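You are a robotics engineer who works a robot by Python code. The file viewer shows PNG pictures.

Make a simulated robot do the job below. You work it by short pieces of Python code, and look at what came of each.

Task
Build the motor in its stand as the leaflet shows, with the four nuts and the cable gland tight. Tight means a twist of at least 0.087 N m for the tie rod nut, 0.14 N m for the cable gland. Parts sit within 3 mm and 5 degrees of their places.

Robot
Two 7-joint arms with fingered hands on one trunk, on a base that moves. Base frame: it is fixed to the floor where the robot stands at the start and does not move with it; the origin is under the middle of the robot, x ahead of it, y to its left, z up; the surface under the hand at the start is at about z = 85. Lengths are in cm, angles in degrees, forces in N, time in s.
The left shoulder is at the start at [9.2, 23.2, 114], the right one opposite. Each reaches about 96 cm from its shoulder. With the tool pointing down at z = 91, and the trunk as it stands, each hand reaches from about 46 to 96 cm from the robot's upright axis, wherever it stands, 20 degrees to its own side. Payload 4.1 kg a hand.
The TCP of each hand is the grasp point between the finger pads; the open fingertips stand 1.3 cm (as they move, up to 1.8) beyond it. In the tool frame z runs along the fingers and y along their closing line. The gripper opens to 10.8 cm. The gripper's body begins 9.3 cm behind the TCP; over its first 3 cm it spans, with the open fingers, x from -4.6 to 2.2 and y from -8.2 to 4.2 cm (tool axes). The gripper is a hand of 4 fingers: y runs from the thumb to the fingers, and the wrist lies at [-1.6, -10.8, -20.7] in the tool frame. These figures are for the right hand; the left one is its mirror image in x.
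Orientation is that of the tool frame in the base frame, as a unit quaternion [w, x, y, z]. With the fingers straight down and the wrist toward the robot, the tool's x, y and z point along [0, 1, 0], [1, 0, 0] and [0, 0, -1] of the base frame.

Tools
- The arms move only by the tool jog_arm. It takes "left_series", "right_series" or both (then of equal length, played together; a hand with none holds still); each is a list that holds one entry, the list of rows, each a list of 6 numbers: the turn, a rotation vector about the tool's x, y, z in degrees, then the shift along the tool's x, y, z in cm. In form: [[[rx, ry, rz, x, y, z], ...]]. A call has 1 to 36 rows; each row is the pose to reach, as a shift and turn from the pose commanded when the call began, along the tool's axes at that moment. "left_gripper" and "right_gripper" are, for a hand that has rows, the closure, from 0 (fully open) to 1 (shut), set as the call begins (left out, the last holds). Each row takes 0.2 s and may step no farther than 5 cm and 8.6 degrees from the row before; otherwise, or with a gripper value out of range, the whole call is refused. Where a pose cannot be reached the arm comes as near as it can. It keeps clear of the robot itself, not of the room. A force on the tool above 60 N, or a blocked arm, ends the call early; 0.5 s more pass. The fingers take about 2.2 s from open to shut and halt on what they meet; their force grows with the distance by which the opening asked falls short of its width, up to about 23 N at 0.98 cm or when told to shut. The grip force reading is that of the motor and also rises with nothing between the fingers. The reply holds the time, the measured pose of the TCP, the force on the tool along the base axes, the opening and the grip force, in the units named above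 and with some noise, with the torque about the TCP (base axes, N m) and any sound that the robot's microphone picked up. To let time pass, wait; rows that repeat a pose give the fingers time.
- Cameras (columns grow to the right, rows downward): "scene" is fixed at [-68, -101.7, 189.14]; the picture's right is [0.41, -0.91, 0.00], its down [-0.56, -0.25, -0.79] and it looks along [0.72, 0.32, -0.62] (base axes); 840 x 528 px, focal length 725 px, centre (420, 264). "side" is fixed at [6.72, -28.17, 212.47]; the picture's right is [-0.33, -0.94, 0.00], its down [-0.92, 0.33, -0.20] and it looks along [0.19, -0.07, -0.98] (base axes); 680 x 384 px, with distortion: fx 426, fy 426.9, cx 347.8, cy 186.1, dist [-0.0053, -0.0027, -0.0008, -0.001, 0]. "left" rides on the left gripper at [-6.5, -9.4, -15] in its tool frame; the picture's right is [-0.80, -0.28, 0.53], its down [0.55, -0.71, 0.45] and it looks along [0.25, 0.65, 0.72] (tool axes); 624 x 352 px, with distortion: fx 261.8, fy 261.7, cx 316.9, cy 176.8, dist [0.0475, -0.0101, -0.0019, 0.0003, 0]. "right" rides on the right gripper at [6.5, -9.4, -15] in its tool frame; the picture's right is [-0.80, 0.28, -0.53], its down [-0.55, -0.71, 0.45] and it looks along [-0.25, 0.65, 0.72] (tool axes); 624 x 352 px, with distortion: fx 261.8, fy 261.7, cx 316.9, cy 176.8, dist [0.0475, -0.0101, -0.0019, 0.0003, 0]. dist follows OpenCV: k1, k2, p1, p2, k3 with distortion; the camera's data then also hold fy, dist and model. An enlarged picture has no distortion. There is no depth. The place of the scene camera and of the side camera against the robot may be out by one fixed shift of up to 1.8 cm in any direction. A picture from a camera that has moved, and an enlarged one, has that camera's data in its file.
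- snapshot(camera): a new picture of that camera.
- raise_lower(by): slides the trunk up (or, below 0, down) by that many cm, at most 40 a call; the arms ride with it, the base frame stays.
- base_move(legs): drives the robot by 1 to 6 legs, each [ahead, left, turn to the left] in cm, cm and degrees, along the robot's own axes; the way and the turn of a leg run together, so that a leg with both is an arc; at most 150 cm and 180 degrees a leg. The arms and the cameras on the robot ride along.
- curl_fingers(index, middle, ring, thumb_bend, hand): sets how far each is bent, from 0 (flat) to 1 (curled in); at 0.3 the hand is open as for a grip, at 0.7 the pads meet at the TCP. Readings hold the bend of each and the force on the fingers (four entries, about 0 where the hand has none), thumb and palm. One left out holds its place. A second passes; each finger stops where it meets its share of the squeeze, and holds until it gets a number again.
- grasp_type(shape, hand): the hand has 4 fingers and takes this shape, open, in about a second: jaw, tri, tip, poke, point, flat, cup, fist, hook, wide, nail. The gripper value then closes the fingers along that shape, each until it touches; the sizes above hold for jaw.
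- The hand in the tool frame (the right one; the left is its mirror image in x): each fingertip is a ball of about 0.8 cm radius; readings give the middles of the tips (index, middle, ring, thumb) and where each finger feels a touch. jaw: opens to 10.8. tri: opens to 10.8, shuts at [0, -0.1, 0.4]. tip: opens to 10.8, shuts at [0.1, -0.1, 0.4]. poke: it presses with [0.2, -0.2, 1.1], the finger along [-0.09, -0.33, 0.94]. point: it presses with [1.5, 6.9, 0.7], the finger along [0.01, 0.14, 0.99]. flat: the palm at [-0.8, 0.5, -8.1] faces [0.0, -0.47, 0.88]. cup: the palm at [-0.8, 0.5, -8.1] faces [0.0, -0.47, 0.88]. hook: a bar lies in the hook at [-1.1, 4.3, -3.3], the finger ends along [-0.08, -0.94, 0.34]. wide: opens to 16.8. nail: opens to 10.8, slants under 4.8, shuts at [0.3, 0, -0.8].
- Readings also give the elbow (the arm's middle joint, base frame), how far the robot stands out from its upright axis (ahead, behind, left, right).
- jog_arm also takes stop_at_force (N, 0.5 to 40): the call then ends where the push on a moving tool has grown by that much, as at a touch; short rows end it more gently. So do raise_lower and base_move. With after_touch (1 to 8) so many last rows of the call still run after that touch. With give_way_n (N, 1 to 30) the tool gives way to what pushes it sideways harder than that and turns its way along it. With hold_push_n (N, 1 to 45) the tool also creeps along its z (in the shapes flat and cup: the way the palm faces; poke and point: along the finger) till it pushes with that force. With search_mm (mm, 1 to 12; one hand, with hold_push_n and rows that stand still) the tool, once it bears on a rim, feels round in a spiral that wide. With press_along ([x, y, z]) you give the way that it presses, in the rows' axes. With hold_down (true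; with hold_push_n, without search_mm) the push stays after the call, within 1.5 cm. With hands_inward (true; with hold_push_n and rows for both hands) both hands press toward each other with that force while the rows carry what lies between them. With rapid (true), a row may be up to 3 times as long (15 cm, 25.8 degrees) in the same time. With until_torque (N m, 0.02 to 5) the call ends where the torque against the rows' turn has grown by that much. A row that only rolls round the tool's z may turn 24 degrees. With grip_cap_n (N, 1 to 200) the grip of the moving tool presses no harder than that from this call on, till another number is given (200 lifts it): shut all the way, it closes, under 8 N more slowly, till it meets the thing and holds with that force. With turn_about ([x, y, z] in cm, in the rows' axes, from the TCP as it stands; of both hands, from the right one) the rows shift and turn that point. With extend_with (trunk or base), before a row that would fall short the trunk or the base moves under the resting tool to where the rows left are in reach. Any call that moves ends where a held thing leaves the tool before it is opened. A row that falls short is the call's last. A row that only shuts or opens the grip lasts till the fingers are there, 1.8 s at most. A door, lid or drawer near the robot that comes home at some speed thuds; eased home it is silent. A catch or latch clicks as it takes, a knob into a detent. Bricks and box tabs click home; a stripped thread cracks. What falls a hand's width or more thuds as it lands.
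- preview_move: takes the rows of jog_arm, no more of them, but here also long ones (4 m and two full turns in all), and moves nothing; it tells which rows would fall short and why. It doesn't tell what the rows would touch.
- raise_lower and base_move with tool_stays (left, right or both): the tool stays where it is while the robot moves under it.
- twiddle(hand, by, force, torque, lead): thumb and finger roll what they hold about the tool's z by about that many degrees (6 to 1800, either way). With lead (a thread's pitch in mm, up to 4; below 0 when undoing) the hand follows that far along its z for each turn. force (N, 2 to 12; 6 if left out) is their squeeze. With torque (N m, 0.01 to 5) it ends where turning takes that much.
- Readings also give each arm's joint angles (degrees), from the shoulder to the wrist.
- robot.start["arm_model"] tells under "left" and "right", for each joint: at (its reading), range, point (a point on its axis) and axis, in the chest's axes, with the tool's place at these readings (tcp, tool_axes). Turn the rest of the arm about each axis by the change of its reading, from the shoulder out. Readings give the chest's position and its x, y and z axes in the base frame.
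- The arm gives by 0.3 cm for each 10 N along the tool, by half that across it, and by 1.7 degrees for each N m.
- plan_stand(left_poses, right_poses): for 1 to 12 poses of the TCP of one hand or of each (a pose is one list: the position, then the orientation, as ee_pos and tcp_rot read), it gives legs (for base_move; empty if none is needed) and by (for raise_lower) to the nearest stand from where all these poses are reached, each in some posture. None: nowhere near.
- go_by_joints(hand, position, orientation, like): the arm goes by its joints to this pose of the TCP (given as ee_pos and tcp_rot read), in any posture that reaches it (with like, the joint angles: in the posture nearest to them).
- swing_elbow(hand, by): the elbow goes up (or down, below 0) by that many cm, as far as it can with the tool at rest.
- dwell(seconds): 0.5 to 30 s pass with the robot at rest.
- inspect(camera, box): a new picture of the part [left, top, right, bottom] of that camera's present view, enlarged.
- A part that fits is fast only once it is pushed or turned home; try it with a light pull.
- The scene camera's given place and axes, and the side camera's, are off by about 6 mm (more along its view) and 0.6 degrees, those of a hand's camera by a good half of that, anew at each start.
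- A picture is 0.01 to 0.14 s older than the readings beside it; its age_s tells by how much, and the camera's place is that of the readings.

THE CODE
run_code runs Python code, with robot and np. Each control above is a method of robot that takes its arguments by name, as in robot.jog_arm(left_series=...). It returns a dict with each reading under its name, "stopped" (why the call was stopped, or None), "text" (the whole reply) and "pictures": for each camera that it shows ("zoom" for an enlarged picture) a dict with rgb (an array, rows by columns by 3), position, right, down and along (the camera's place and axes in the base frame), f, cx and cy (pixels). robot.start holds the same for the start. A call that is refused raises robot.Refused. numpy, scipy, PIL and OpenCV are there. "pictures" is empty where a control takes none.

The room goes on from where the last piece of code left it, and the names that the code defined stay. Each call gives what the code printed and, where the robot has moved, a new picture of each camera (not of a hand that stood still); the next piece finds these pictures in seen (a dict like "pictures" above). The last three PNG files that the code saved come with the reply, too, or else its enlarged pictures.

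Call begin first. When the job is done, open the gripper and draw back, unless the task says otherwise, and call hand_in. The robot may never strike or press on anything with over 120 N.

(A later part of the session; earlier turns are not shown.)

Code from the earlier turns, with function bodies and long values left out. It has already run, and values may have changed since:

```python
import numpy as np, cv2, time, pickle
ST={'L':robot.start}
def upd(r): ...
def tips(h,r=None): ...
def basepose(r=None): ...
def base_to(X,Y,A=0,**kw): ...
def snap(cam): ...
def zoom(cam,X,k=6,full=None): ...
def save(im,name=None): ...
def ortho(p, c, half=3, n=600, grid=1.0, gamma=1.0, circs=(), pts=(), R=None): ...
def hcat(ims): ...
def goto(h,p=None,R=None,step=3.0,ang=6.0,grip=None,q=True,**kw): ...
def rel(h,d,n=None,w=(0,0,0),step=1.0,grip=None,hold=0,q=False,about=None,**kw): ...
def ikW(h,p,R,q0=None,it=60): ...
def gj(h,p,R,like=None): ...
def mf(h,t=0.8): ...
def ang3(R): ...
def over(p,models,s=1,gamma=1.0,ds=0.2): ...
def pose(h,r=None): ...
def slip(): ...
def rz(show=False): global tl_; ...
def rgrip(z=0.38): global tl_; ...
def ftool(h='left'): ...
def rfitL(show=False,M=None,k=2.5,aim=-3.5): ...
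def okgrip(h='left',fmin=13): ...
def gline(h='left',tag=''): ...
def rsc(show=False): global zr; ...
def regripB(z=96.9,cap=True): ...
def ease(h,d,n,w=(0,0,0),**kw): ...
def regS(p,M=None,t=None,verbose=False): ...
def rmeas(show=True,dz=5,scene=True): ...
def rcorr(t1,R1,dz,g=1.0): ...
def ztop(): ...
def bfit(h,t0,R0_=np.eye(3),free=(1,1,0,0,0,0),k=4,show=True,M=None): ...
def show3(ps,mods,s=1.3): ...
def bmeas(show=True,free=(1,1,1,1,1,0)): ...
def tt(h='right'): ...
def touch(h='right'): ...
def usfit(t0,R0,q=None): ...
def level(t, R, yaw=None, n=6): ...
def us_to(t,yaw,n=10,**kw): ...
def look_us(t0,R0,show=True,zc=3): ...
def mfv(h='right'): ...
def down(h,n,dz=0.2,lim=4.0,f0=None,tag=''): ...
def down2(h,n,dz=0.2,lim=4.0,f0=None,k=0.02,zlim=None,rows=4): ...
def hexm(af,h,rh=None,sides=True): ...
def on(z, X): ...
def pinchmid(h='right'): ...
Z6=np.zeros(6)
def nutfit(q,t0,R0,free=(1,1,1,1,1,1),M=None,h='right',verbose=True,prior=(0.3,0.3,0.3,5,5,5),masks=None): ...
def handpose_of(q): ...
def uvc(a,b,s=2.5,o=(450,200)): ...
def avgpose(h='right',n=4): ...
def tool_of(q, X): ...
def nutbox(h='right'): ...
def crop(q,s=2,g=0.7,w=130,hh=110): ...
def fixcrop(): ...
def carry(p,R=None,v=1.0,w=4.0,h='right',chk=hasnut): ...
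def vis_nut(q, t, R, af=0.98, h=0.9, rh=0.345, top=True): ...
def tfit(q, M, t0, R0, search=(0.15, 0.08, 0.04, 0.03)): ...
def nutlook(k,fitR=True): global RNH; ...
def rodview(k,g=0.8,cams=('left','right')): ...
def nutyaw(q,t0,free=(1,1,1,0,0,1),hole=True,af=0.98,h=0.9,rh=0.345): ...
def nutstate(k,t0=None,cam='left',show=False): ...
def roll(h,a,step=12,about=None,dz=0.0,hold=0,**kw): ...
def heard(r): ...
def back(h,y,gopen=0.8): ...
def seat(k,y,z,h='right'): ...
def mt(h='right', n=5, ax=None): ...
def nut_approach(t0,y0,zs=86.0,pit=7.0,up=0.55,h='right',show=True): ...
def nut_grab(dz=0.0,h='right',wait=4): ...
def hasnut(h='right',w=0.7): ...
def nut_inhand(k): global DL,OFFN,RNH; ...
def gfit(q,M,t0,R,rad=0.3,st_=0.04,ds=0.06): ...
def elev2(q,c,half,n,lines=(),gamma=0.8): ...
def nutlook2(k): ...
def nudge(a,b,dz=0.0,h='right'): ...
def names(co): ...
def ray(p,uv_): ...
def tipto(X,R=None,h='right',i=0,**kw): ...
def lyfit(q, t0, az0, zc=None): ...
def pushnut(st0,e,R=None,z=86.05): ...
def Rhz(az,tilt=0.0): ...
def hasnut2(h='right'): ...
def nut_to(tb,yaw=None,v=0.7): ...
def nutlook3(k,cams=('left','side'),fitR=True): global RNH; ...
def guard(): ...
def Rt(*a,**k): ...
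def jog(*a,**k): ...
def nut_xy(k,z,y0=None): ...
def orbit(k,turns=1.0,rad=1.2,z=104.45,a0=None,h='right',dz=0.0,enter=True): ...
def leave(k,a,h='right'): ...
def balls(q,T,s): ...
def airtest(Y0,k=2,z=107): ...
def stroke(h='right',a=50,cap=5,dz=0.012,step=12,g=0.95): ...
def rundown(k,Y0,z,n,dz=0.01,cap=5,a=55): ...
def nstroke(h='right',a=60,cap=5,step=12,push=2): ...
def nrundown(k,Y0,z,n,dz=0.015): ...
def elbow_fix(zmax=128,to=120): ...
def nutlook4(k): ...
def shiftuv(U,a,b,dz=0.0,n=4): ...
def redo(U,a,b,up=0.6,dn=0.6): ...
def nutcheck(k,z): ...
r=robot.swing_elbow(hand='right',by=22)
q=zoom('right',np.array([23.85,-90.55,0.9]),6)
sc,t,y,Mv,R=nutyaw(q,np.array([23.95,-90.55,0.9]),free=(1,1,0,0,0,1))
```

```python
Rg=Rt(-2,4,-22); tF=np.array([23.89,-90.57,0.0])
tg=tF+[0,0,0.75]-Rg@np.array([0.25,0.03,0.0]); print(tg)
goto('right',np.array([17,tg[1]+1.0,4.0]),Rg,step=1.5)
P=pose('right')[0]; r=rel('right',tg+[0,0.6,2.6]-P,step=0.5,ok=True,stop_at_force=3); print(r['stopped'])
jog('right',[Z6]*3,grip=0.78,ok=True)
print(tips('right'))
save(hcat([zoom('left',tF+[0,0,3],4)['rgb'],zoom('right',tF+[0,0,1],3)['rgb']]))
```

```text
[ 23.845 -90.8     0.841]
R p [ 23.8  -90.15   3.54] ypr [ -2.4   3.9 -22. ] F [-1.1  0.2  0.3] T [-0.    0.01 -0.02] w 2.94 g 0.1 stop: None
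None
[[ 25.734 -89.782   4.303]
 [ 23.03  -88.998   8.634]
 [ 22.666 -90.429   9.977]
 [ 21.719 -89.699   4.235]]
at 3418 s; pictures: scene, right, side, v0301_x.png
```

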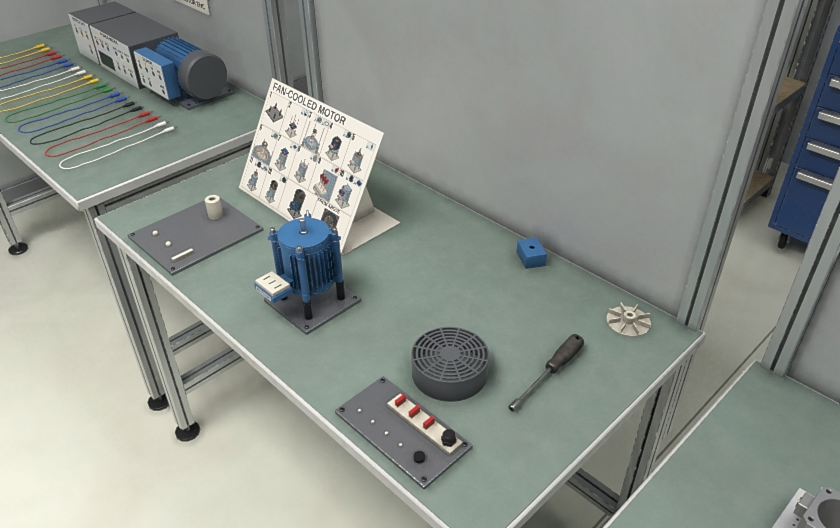

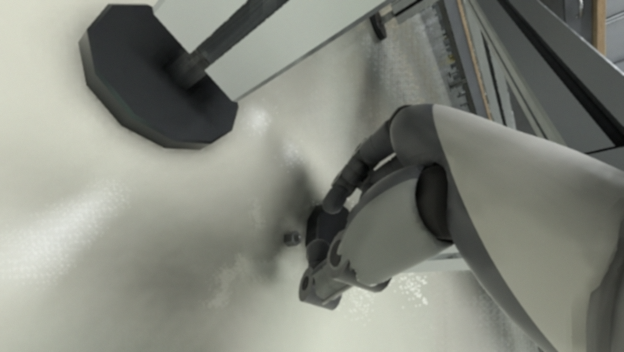

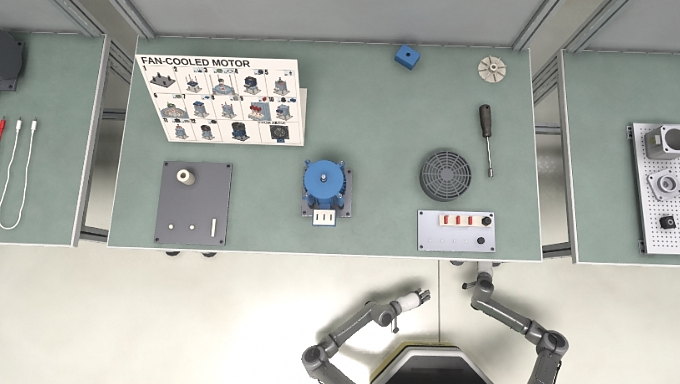

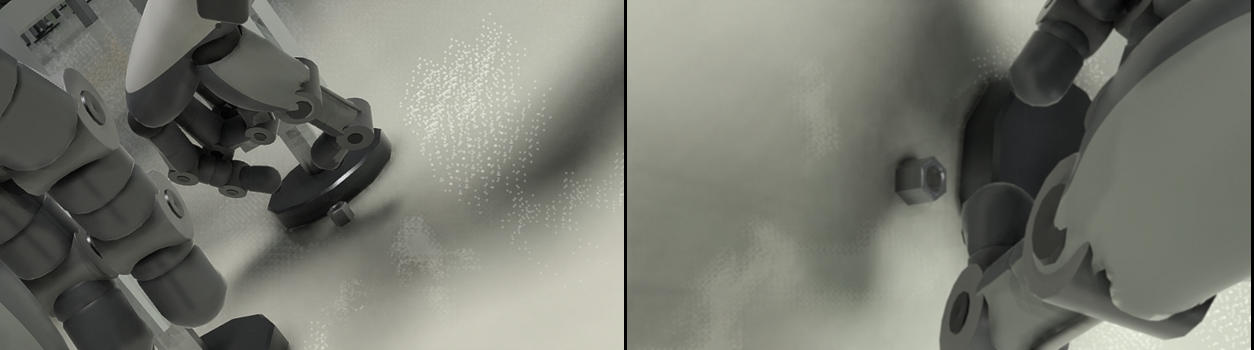

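```python
P=pose('right')[0]; r=rel('right',tg+[0,0.1,0.5]-P,step=0.3,ok=True,stop_at_force=2.5); print(r['stopped'])
r=rel('right',[0,0,-1.2],step=0.15,ok=True,stop_at_force=2.5); print(r['stopped'],touch('right')); P=pose('right')[0]; print(P,tips('right'))
rel('right',[0,0,0.2],n=2,hold=1,ok=True)
q=zoom('right',tF+[0,0,0.9],5); t=tfit(q,vis_nut(q,t,R)+[('c',np.zeros(3),0.345)],t,R); print(t,tool_of(q,t))
save(hcat([zoom('left',tF+[0,0,1],6)['rgb'],q['rgb']]))
```

```text
R p [ 23.98 -90.71   1.39] ypr [ -2.4   3.9 -22. ] F [ 0.4 -0.3 -0.1] T [ 0.02  0.01 -0.01] w 2.4 g 0.0 stop: None
None
R p [ 23.86 -90.68   0.37] ypr [ -2.4   3.9 -22. ] F [ 0.  -0.4 -0.4] T [ 0.08 -0.   -0.01] w 2.38 g 0.1 stop: stopped in row 8 (right hand): the force on the tool changed by as much as was asked; the commanded pose now lies on the row's line, as far along as the tool got
    right_touch: [-, -, -, [0.47, -1.59, 0.14]] | stopped in row 8 (right hand): the force on the tool changed by as much as was asked; the commanded pose now lies on the row's line, as far along as the tool got
stopped in row 8 (right hand): the force on the tool changed by as much as was asked; the commanded pose now lies on the row's line, as far along as the tool got [None, None, None, [0.47, -1.59, 0.14]]
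[ 23.862 -90.682   0.37 ] [[ 25.803 -90.323   1.113]
 [ 23.099 -89.539   5.444]
 [ 22.735 -90.97    6.787]
 [ 21.788 -90.241   1.045]]
R p [ 23.83 -90.71   0.58] ypr [ -2.4   3.9 -22. ] F [0.6 0.4 0.1] T [-0.05  0.02 -0.02] w 2.37 g 0.1 stop: None
[ 23.868 -90.648   0.893] [-0.099  0.083 -0.3  ]
at 3423 s; pictures: scene, right, side, v0302_x.png
```

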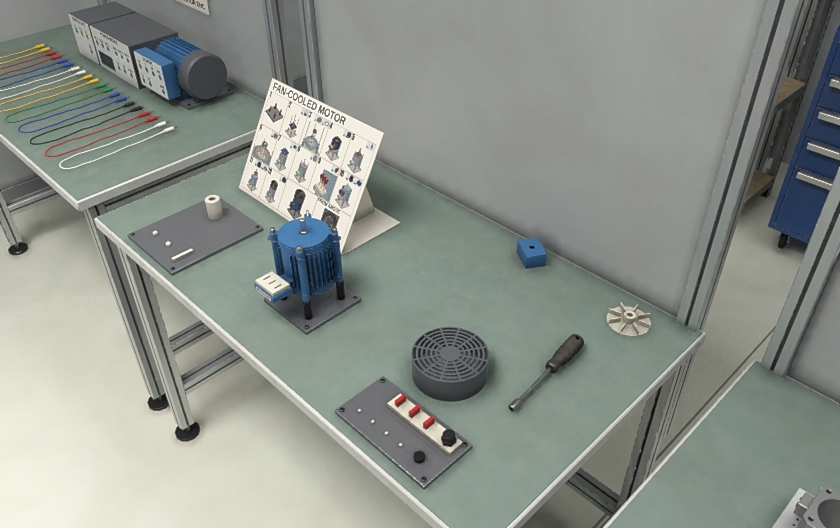

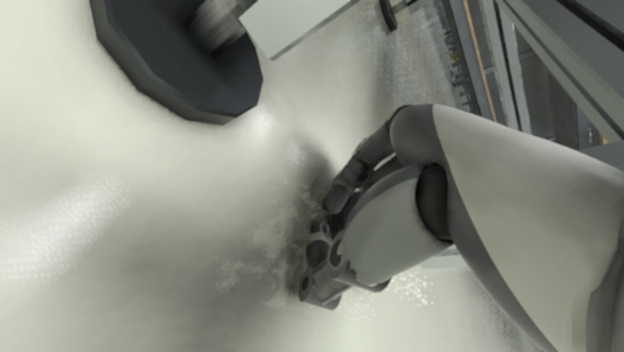

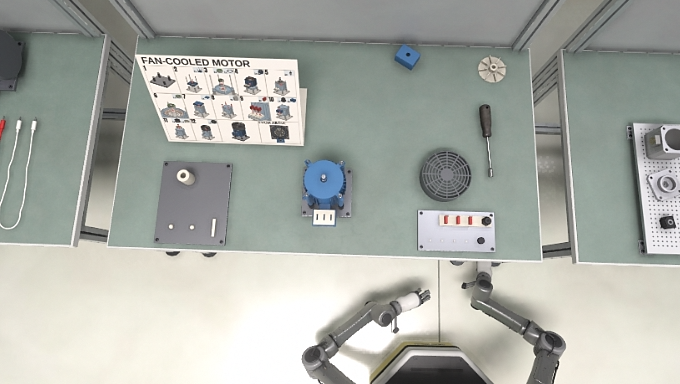

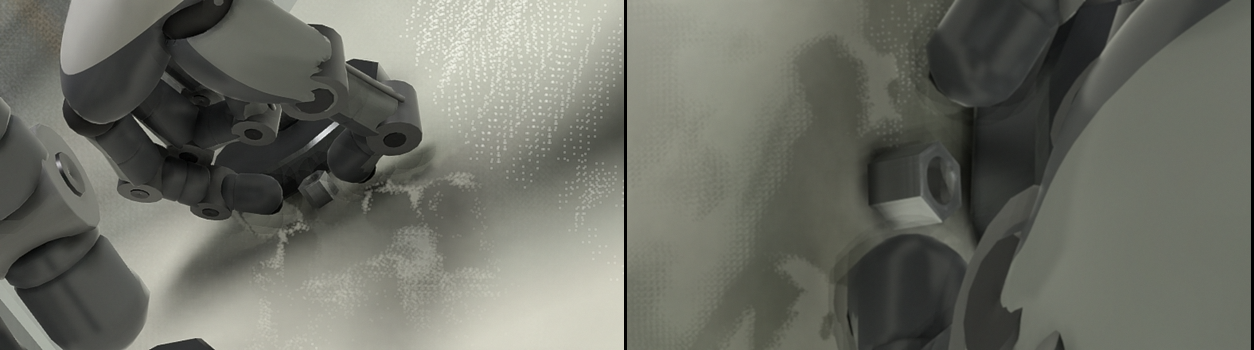

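```python
rel('right',[0,-0.25,0.0],n=2,hold=1,ok=True,q=True)
r=jog('right',[Z6]*6,grip=0.95,ok=True); print(touch('right'),r['right_gripper_width']); ims=[crop(fixcrop())]
r=rel('right',[-3,0.1,0],step=0.3,ok=True,stop_at_force=4); ims.append(crop(fixcrop())); print(touch('right'))
save(hcat(ims)); save(zoom('left',pose('right')[0],6)['rgb'])
```

```text
[[0.43, 0.49, -0.37], None, None, [0.28, -0.52, -0.41]] 0.56
R p [ 20.98 -90.78   0.71] ypr [ -2.4   4.  -21.9] F [ 0.9 -0.8  3.6] T [ 0.    0.   -0.04] w 0.52 g 1.3 stop: None
    right_touch: [[0.37, 0.62, -0.36], -, -, [0.26, -0.37, -0.4]]
[[0.37, 0.62, -0.36], None, None, [0.26, -0.37, -0.4]]
at 3429 s; pictures: scene, right, side, v0303_x.png, v0304_x.png
```

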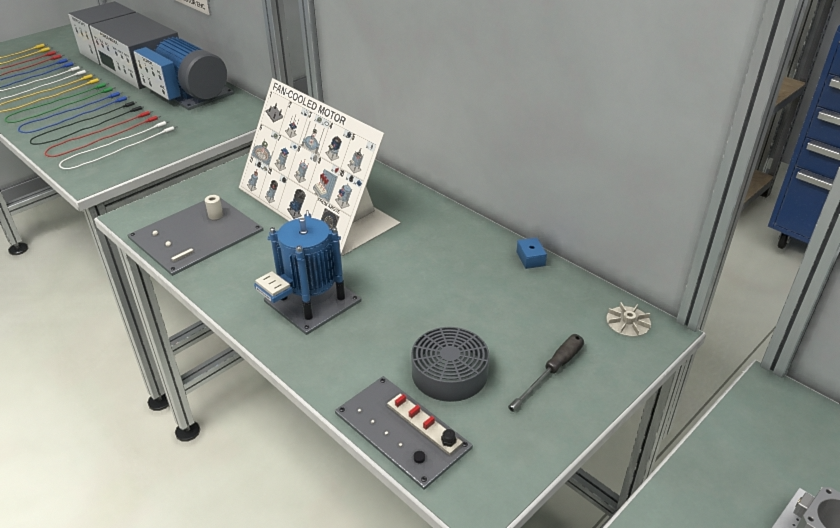

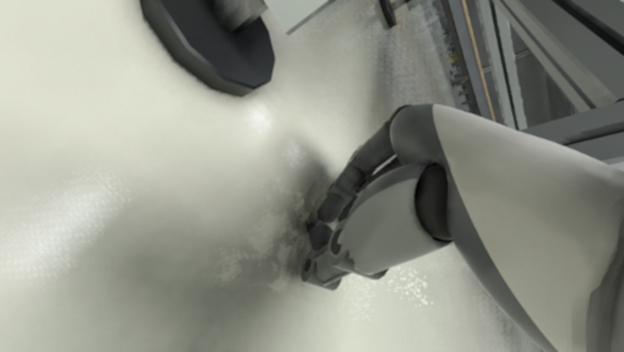

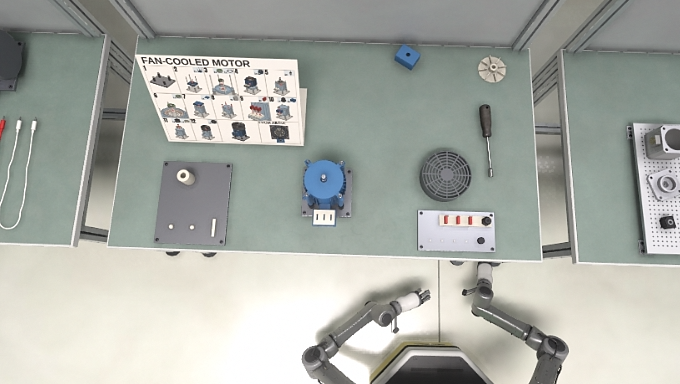

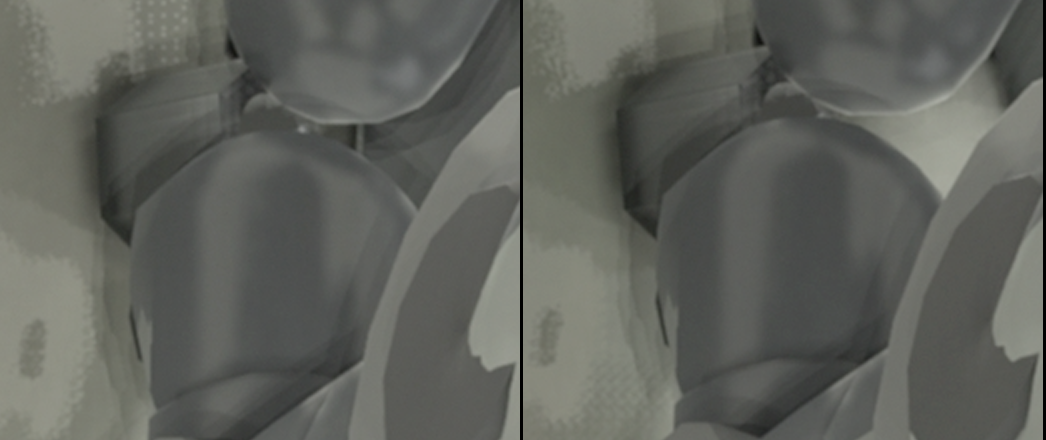

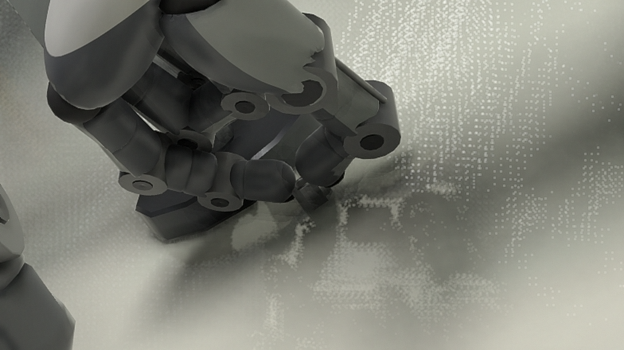

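```python
r=rel('right',[-6.5,0.8,0.0],step=0.4,ok=True,stop_at_force=5); print(touch('right')); ims=[crop(fixcrop())]
P,Rh=pose('right'); tF2=P+Rh@np.array([0.3,0.03,-0.3]); tF2[2]=0.9
jog('right',[Z6]*5,grip=0.8,ok=True)
rel('right',[0,0,4.5],step=0.8,ok=True)
goto('right',np.r_[tF2[:2],5.5],Rt(0,7),step=1,ang=4); mf('right',0.5)
q=zoom('right',tF2,6); sc,t,y,Mv,R=nutyaw(q,tF2,free=(1,1,0,0,0,1)); print(sc,t,y); save(over(q,[(Mv,t,R)],ds=0.05,s=1.3))
print(ST['L']['right_joint angles'],ST['L']['right_elbow'],ST['L']['trunk travel left (down, up)'])
```

```text
R p [ 14.4  -89.93   0.58] ypr [ -2.4   4.  -21.9] F [-0.   0.3  2.1] T [0.01 0.01 0.  ] w 0.49 g 1.6 stop: None
    right_touch: [[0.38, 0.55, -0.39], -, -, [0.37, -0.49, -0.59]]
[[0.38, 0.55, -0.39], None, None, [0.37, -0.49, -0.59]]
R p [ 14.48 -89.96   5.17] ypr [ -2.4   3.9 -22. ] F [-1.5 -0.3 -0.8] T [-0.01 -0.01  0.  ] w 2.19 g 0.1 stop: None
3.5281668 [ 14.341 -89.587   0.87 ] 1.0133401482832194
[19.2, 57.9, -62.8, 115.2, -3.6, -57.3, 82.4] [-60.28, -101.19, 32.7] [-4.0, 90.0]
at 3438 s; pictures: scene, right, side, v0305_x.png
```

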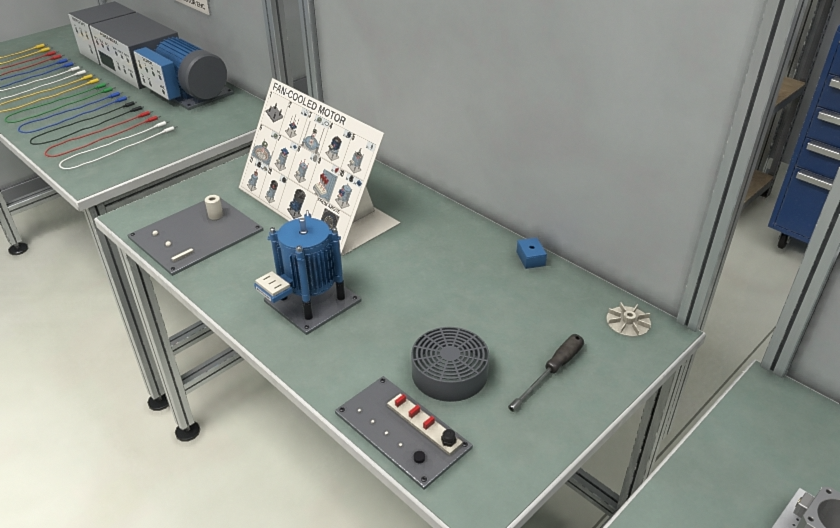

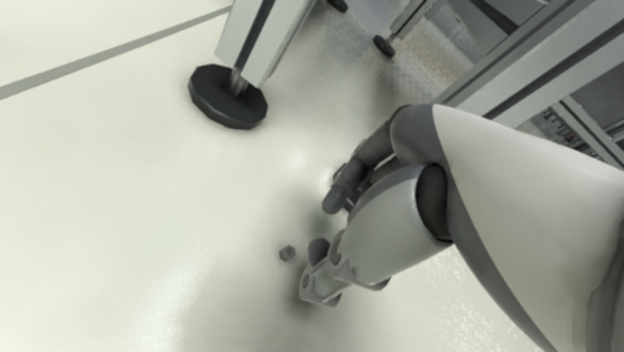

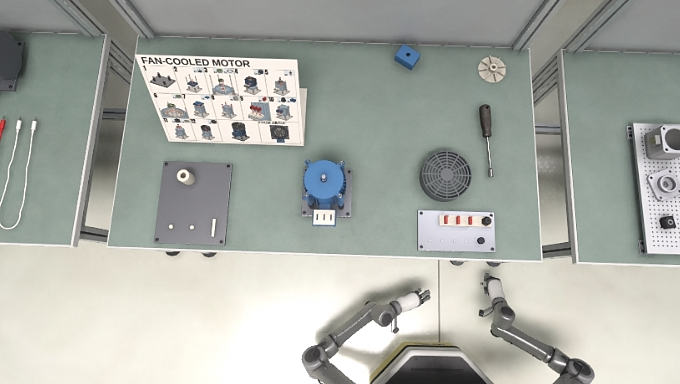

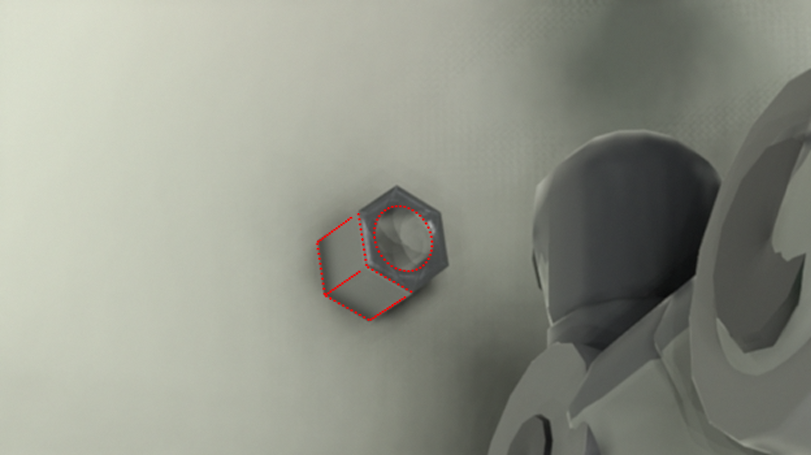

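```python
goto('left',np.array([8,-50,24.]),Rt(-55,20),step=2); print(ST['L']['left_joint angles'],ST['L']['left_elbow'],ST['L']['stands out'])
goto('right',np.r_[t[:2],5.5],Rt(61,7),step=1,ang=6); print(ST['L']['right_joint angles'],ST['L']['right_elbow'])
tN,RN,im=nut_approach(np.array([14.34,-89.59,0.92]),61,zs=0.0)
print(tN,ang3(RN)); save(im)
```

```text
[16.5, 51.0, -22.0, 123.2, -112.7, 51.2, 168.3] [-22.43, -1.79, 30.29] [59.4, 28.9, 60.7, 61.8]
[53.6, 70.0, -104.0, 100.9, 15.7, 5.8, 46.0] [-51.9, -106.12, 47.69]
fit t [ 14.3  -89.56   0.92] yaw/tilt [56.51  0.    0.  ] inliers 130/167
[ 14.651 -89.847   0.2  ] [None, None, None, [0.37, -1.69, -0.03]] [0.0, 0.0, 0.0, 0.0, 3.5, 0.0]
[ 14.552 -89.81    0.65 ] [ 14.494 -89.719   0.75 ]
nut in tool [ 0.2   0.01 -0.18]
[ 14.302 -89.557   0.92 ] [56.506  0.     0.   ]
at 3454 s; pictures: scene, right, left, side, v0306_x.png
```

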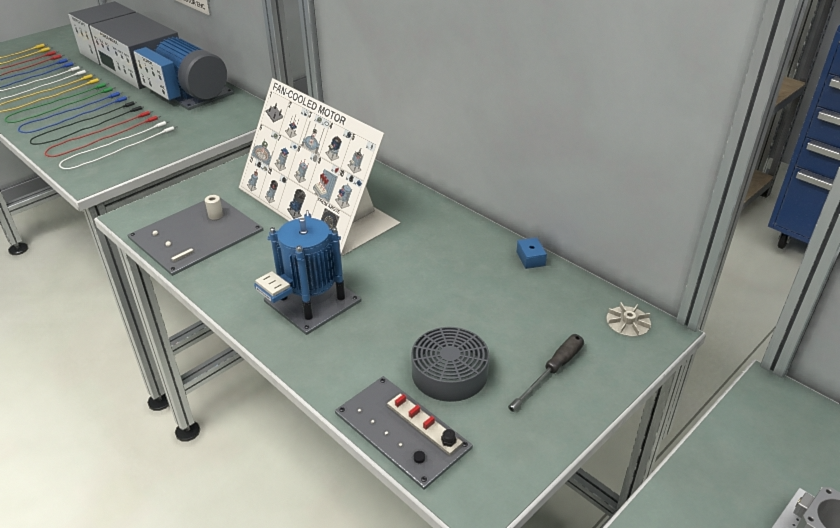

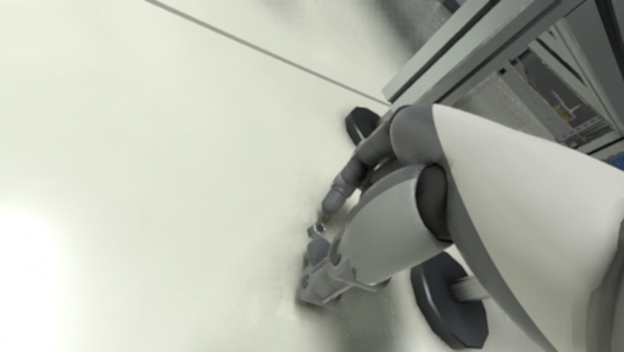

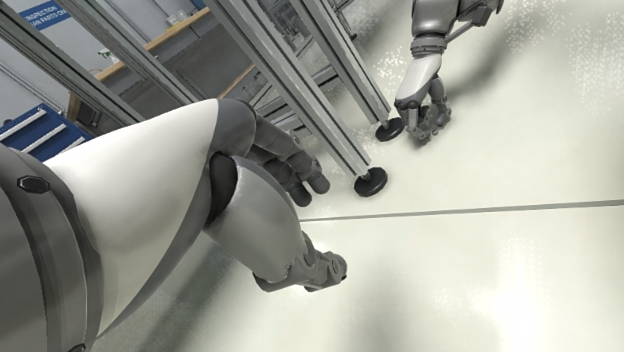

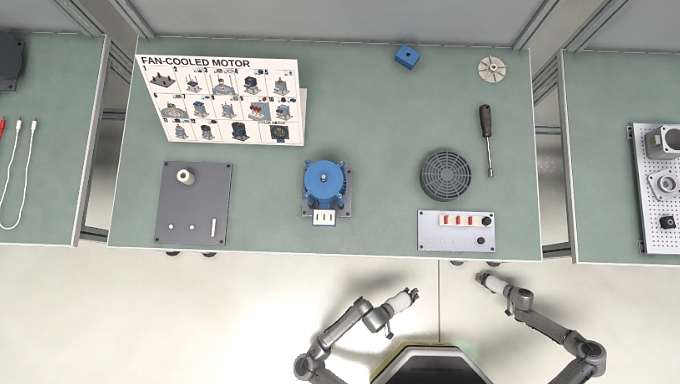

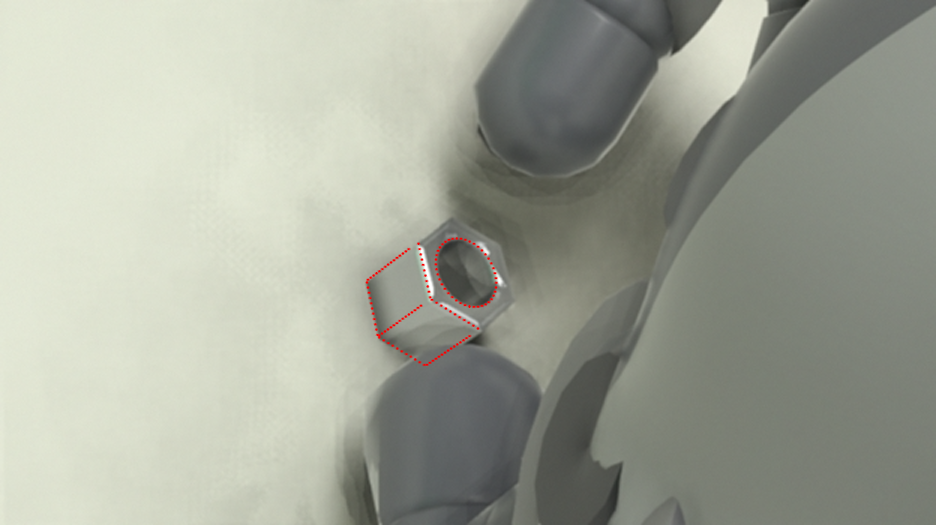

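```python
pL=np.array([8,-47,24.]); RL=Rt(-55,20)
res=ikW('left',pL,RL,np.array([45,50,-60,125,40,-50,30.])); print(res)
gj('left',pL,RL,like=res[0]); print(ST['L']['left_joint angles'],ST['L']['left_elbow'],pose('right')[0])
P,Rh=avgpose('right',2); print(P)
ims=nut_grab(dz=0.53-P[2])
save(hcat(ims))
```

```text
(array([ 48.527,  78.33 , -85.391, 134.247,  -1.135, -17.996,  68.229]), np.float64(2.554203307862321e-14), np.float64(9.752707219232775), array([[-32.816, -45.287,  53.315],
       [-31.224, -38.143,  54.004],
       [-27.127, -27.427,  53.441],
       [-15.334,  -3.385,  50.117],
       [-10.234, -11.129,  44.143],
       [ -0.566, -31.947,  39.746],
       [  2.08 , -35.731,  36.753]]))
L p [  8.01 -46.92  23.89] ypr [-54.9  20.   -0.2] F [ 0.2 -0.2 -0.2] T [-0.02 -0.01  0.03] w 4.67 g 0.1 stop: None
   tips [[-1.05, 3.27, 0.33], [0.88, 3.2, 0.4], [2.67, -0.72, -6.01], [0.26, -3.29, 0.38]] ff [0.1, 0.1, 0.1, 0.1, 0.1, 0.0] bend [0.52, 0.52, 0.95, 0.54] q [46.9, 78.5, -83.9, 134.4, 0.0, -17.7, 66.6] elb [-15.8  -3.6  50. ]

[46.9, 78.5, -83.9, 134.4, 0.0, -17.7, 66.6] [-16.04, 2.35, 50.0] [ 14.552 -89.81    0.64 ]
[ 14.556 -89.809   0.65 ]
[ 14.644 -89.828   0.67 ]
 Ftool [-0.   0.1 -1.5] [4.8, 0.1, 0.0, 0.1, 3.4, 0.0] [[0.31, 0.83, -0.72], [-0.92, -0.3, -5.96], [0.19, -1.09, -0.9]] g 4.2 
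[[0.16, 0.36, -0.09], None, None, [-0.06, -0.61, -0.22]] 0.25 [ 14.48  -89.763   0.68 ]
 Ftool [-0.   0.1  0.1] [2.9, 0.0, 0.0, 0.1, 2.9, 0.0] [[0.31, 0.83, -0.72], [-0.92, -0.3, -5.96], [0.19, -1.09, -0.9]] g 4.3 
[[0.03, 0.37, 0.02], None, None, [-0.05, -0.61, -0.12]]
 Ftool [ 0. -0.  0.] [3.1, 0.1, 0.1, 0.1, 3.0, 0.0] [[0.31, 0.83, -0.72], [-0.92, -0.3, -5.96], [0.19, -1.09, -0.9]] g 4.4 
[[-0.05, 0.35, 0.03], None, None, [-0.06, -0.63, -0.1]] 0.36 [ 14.48  -89.763   1.35 ]
at 3477 s; pictures: scene, right, left, side, v0307_x.png
```

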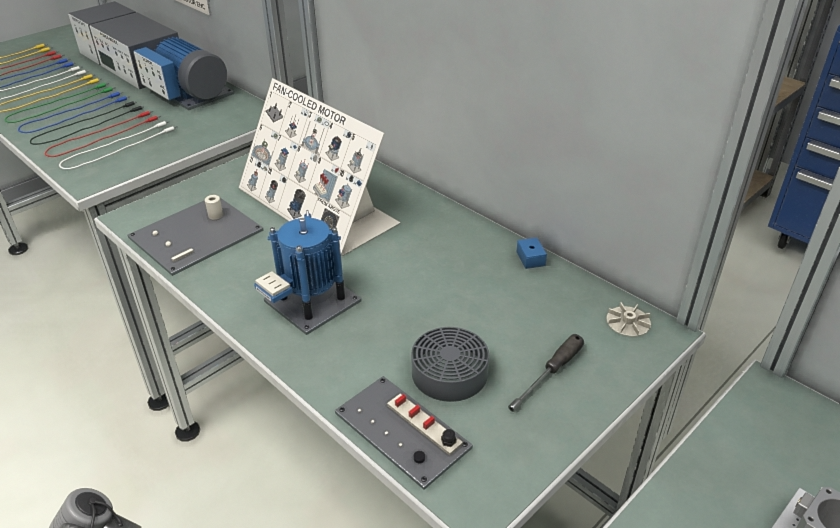

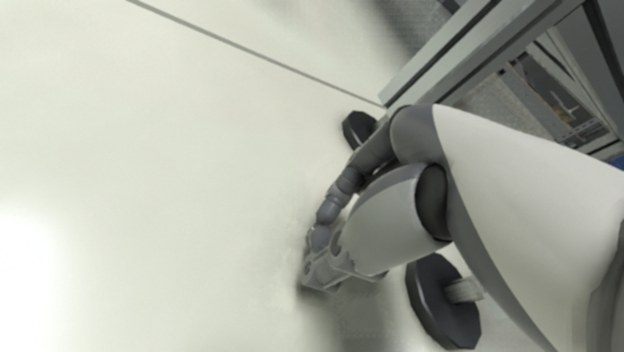

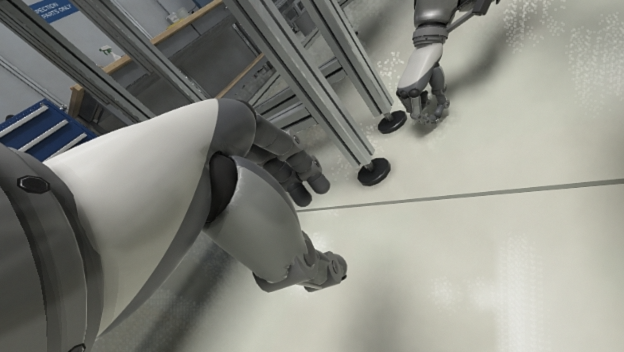

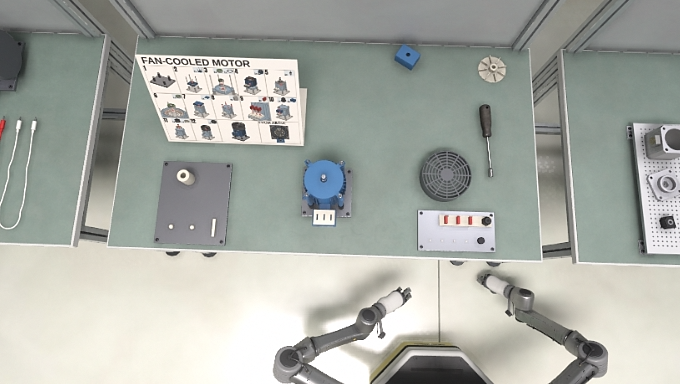

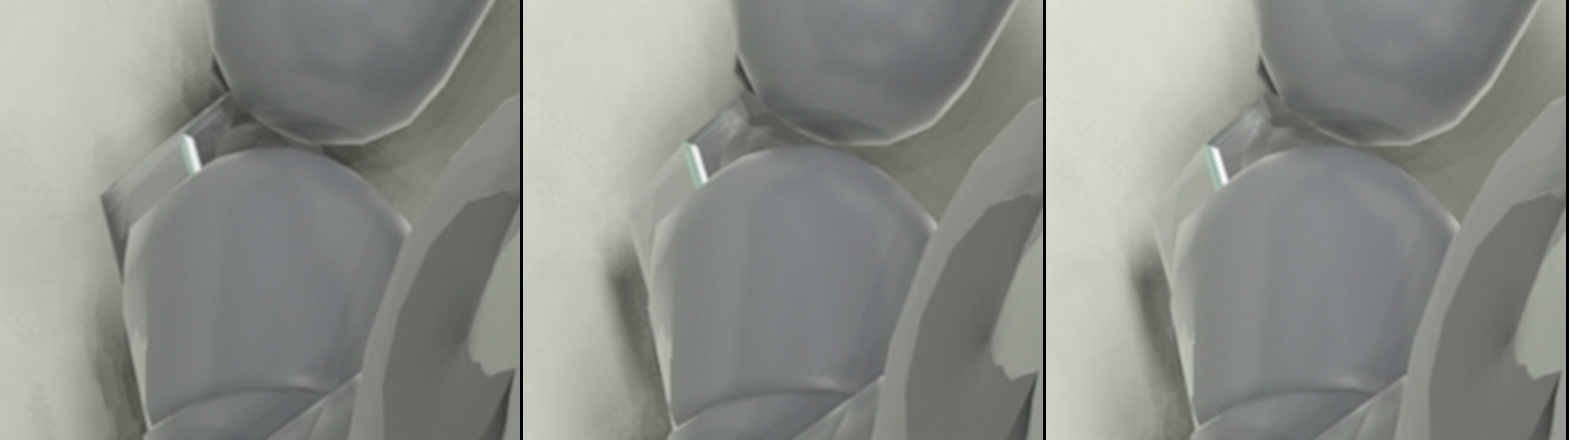

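```python
P,Rh=pose('right'); carry(P+[-2,0,0.6],v=0.6,chk=hasnut2)
ims=[crop(fixcrop())]
for i in range(2):
    mf('right',7); gline('right'); print(touch('right')); ims.append(crop(fixcrop()))
save(hcat(ims))
```

```text
carry [ 12.49 -89.8    1.92]  [] [[-0.03, 0.47, 0.01], None, None, [-0.17, -0.64, -0.13]] 3.4 3.4
 Ftool [-0. -0. -0.] [3.4, 0.0, 0.0, 0.1, 3.4, 0.1] [[0.31, 0.83, -0.72], [-0.92, -0.3, -5.96], [0.19, -1.09, -0.9]] g 4.0 
[[0.02, 0.47, 0.01], None, None, [-0.12, -0.59, -0.09]]
 Ftool [0.  0.1 0.2] [3.4, 0.0, 0.1, 0.0, 3.4, 0.0] [[0.31, 0.83, -0.72], [-0.92, -0.3, -5.96], [0.19, -1.09, -0.9]] g 3.5 
[[0.02, 0.36, -0.06], None, None, [-0.15, -0.64, -0.09]]
at 3493 s; pictures: scene, right, side, v0308_x.png
```

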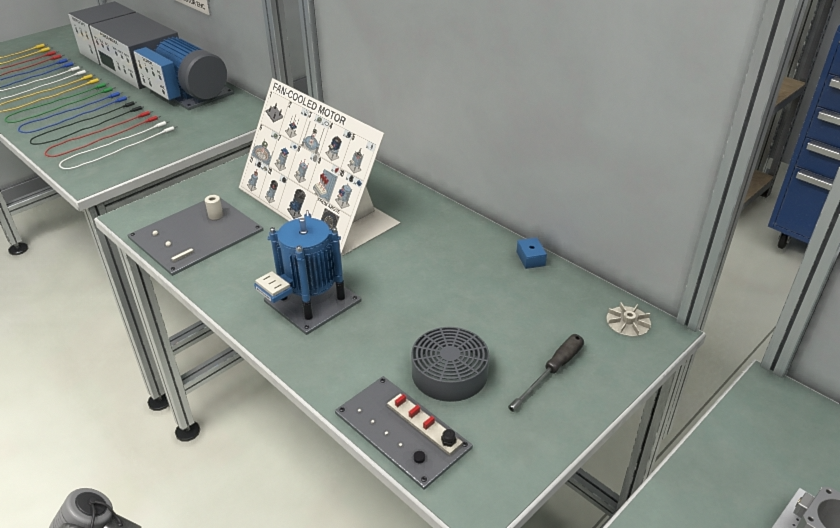

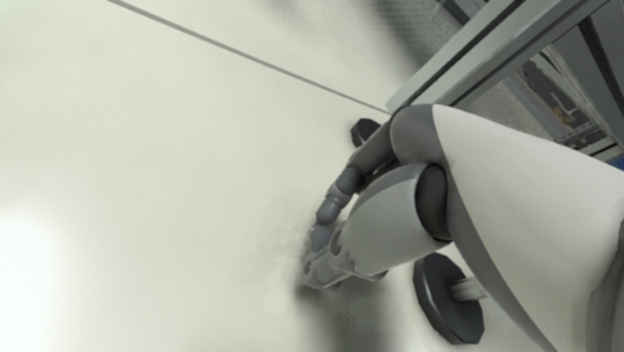

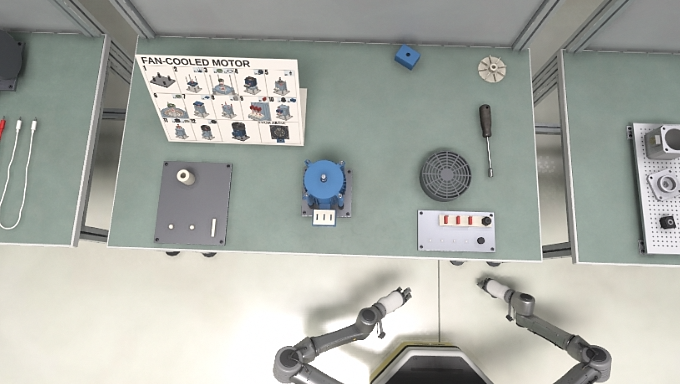

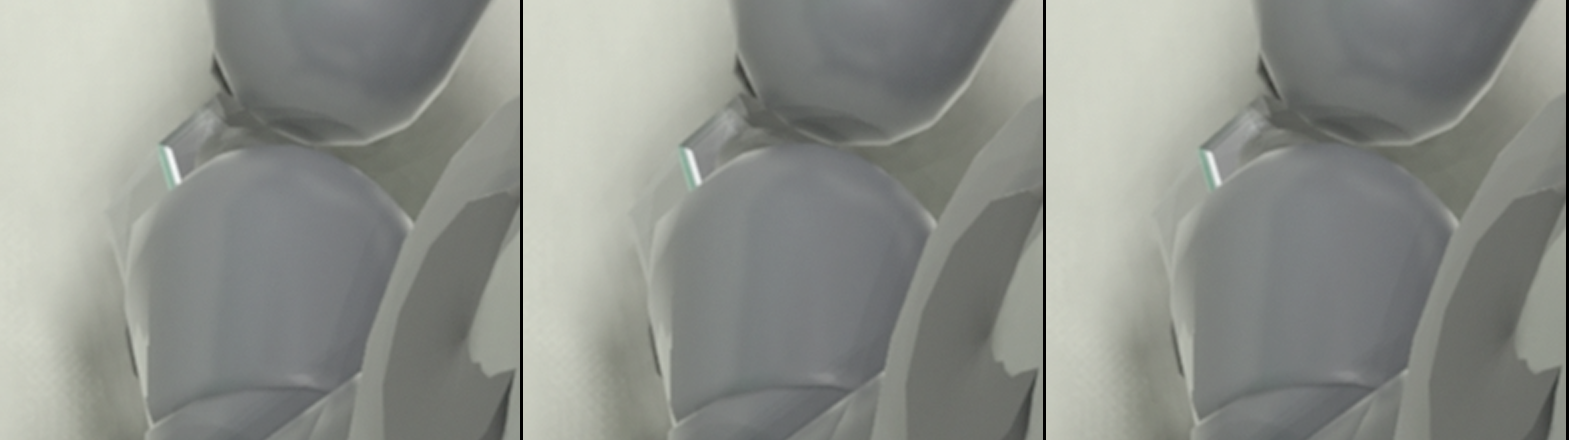

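```python
carry(np.array([11,-88,18.]),v=1.5,chk=hasnut2)
so=ST['L']['stands out']; print(so,basepose()[0]+so[0])
assert basepose()[0]+so[0]<20
for by in (40,40):
    r=robot.raise_lower(by=by); upd(r); print(r['stopped'],heard(r),pose('right')[0],touch('right'),r['clock'])
    assert hasnut2('right')
print(r['chest position'])
save(crop(fixcrop()))
```

```text
carry [ 10.96 -88.14  18.22]  [] [[0.06, 0.4, -0.01], None, None, [-0.08, -0.61, -0.12]] 2.2 2.2
[55.9, 28.9, 66.1, 66.7] 16.406071844012352
None [] [ 10.917 -87.96   58.06 ] [[0.0, 0.42, -0.02], None, None, [-0.13, -0.58, -0.14]] 3502.1
None [] [ 10.958 -88.094  98.18 ] [[-0.02, 0.32, 0.01], None, None, [-0.06, -0.64, -0.02]] 3507.6
[-58.97, -44.09, 133.13]
at 3508 s; pictures: scene, right, left, side, v0309_x.png
```

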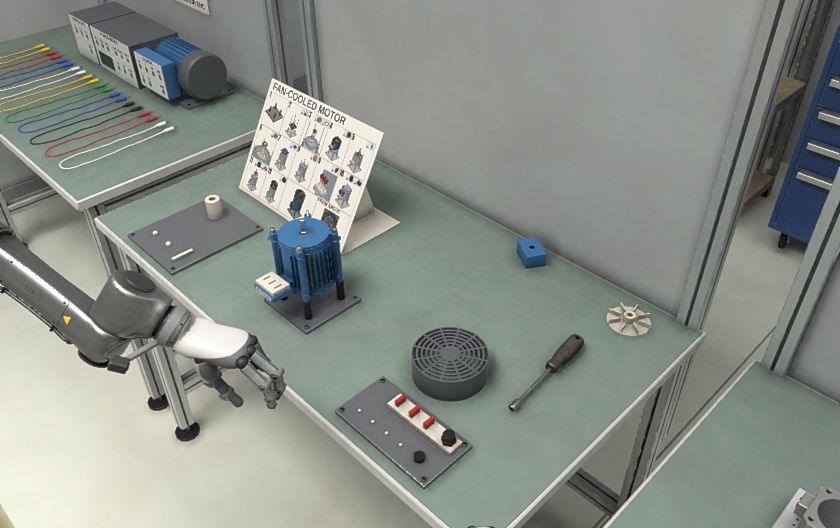

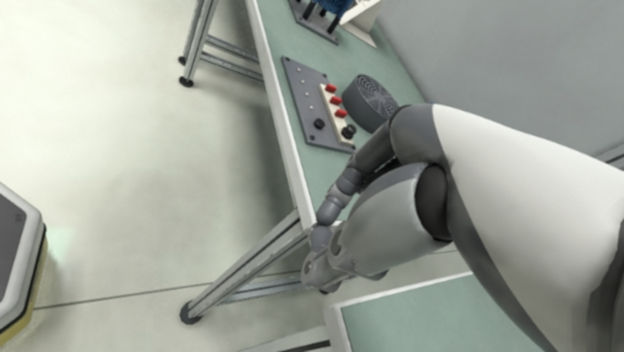

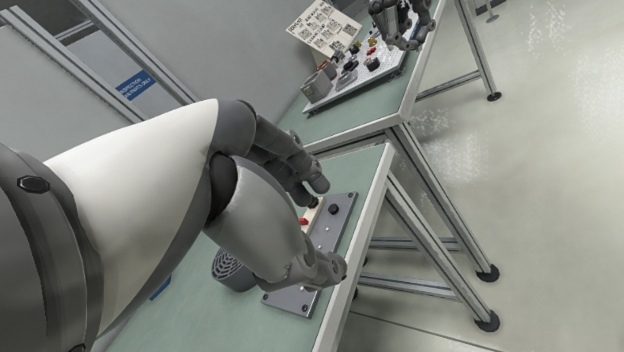

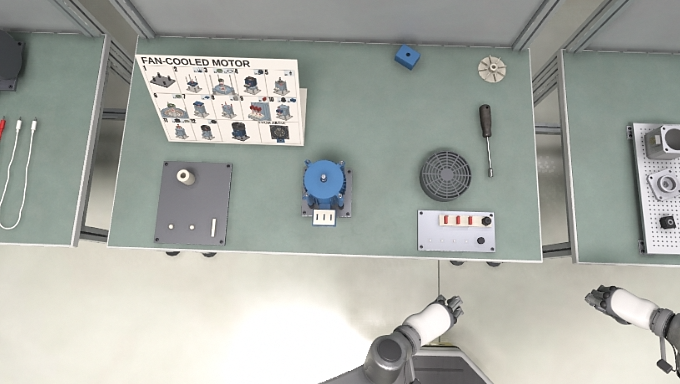

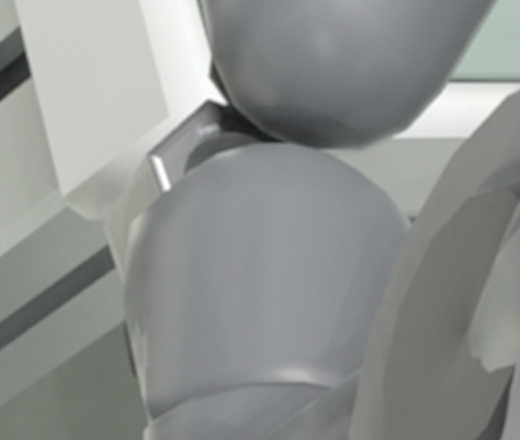

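```python
r=robot.raise_lower(by=3.6); upd(r)
base_to(-24.3,-5.6,0); print(pose('right')[0],pose('left')[0],touch('right')); assert hasnut2('right')
carry(np.array([36,-31,110.]),v=1.5,chk=hasnut2)
goto('left',np.array([37,9,108.]),Rt(-62,22),step=3); print(ST['L']['left_joint angles'])
carry(np.array([47,-21,109.5]),v=1.5,chk=hasnut2)
carry(np.array([45.4,-12.6,107.0]),v=1.2,chk=hasnut2)
k=0; P,Rh=pose('right')
zl=zoom('left',P,6); zr=zoom('right',P,6)
save(hcat([crop(zl,s=3,g=0.8,w=90,hh=80),crop(fixcrop())]))
```

```text
base [-24.59  -6.     0.6 ] None right_touch: [[0.02, 0.45, -0.07], -, -, [-0.14, -0.58, -0.08]]
[ 26.301 -31.432 101.79 ] [ 23.523   9.458 107.58 ] [[0.02, 0.45, -0.07], None, None, [-0.14, -0.58, -0.08]]
carry [ 35.92 -31.08 109.98]  [] [[0.03, 0.42, -0.02], None, None, [-0.08, -0.58, -0.17]] 2.1 2.2
[68.7, 69.8, -97.7, 111.2, 17.3, 3.5, 57.9]
carry [ 46.87 -21.04 109.38]  [] [[-0.02, 0.35, -0.04], None, None, [-0.12, -0.55, -0.15]] 2.1 2.3
carry [ 45.38 -12.58 106.95]  [] [[0.04, 0.43, -0.06], None, None, [-0.04, -0.61, -0.06]] 2.1 2.2
at 3526 s; pictures: scene, right, left, side, v0310_x.png
```

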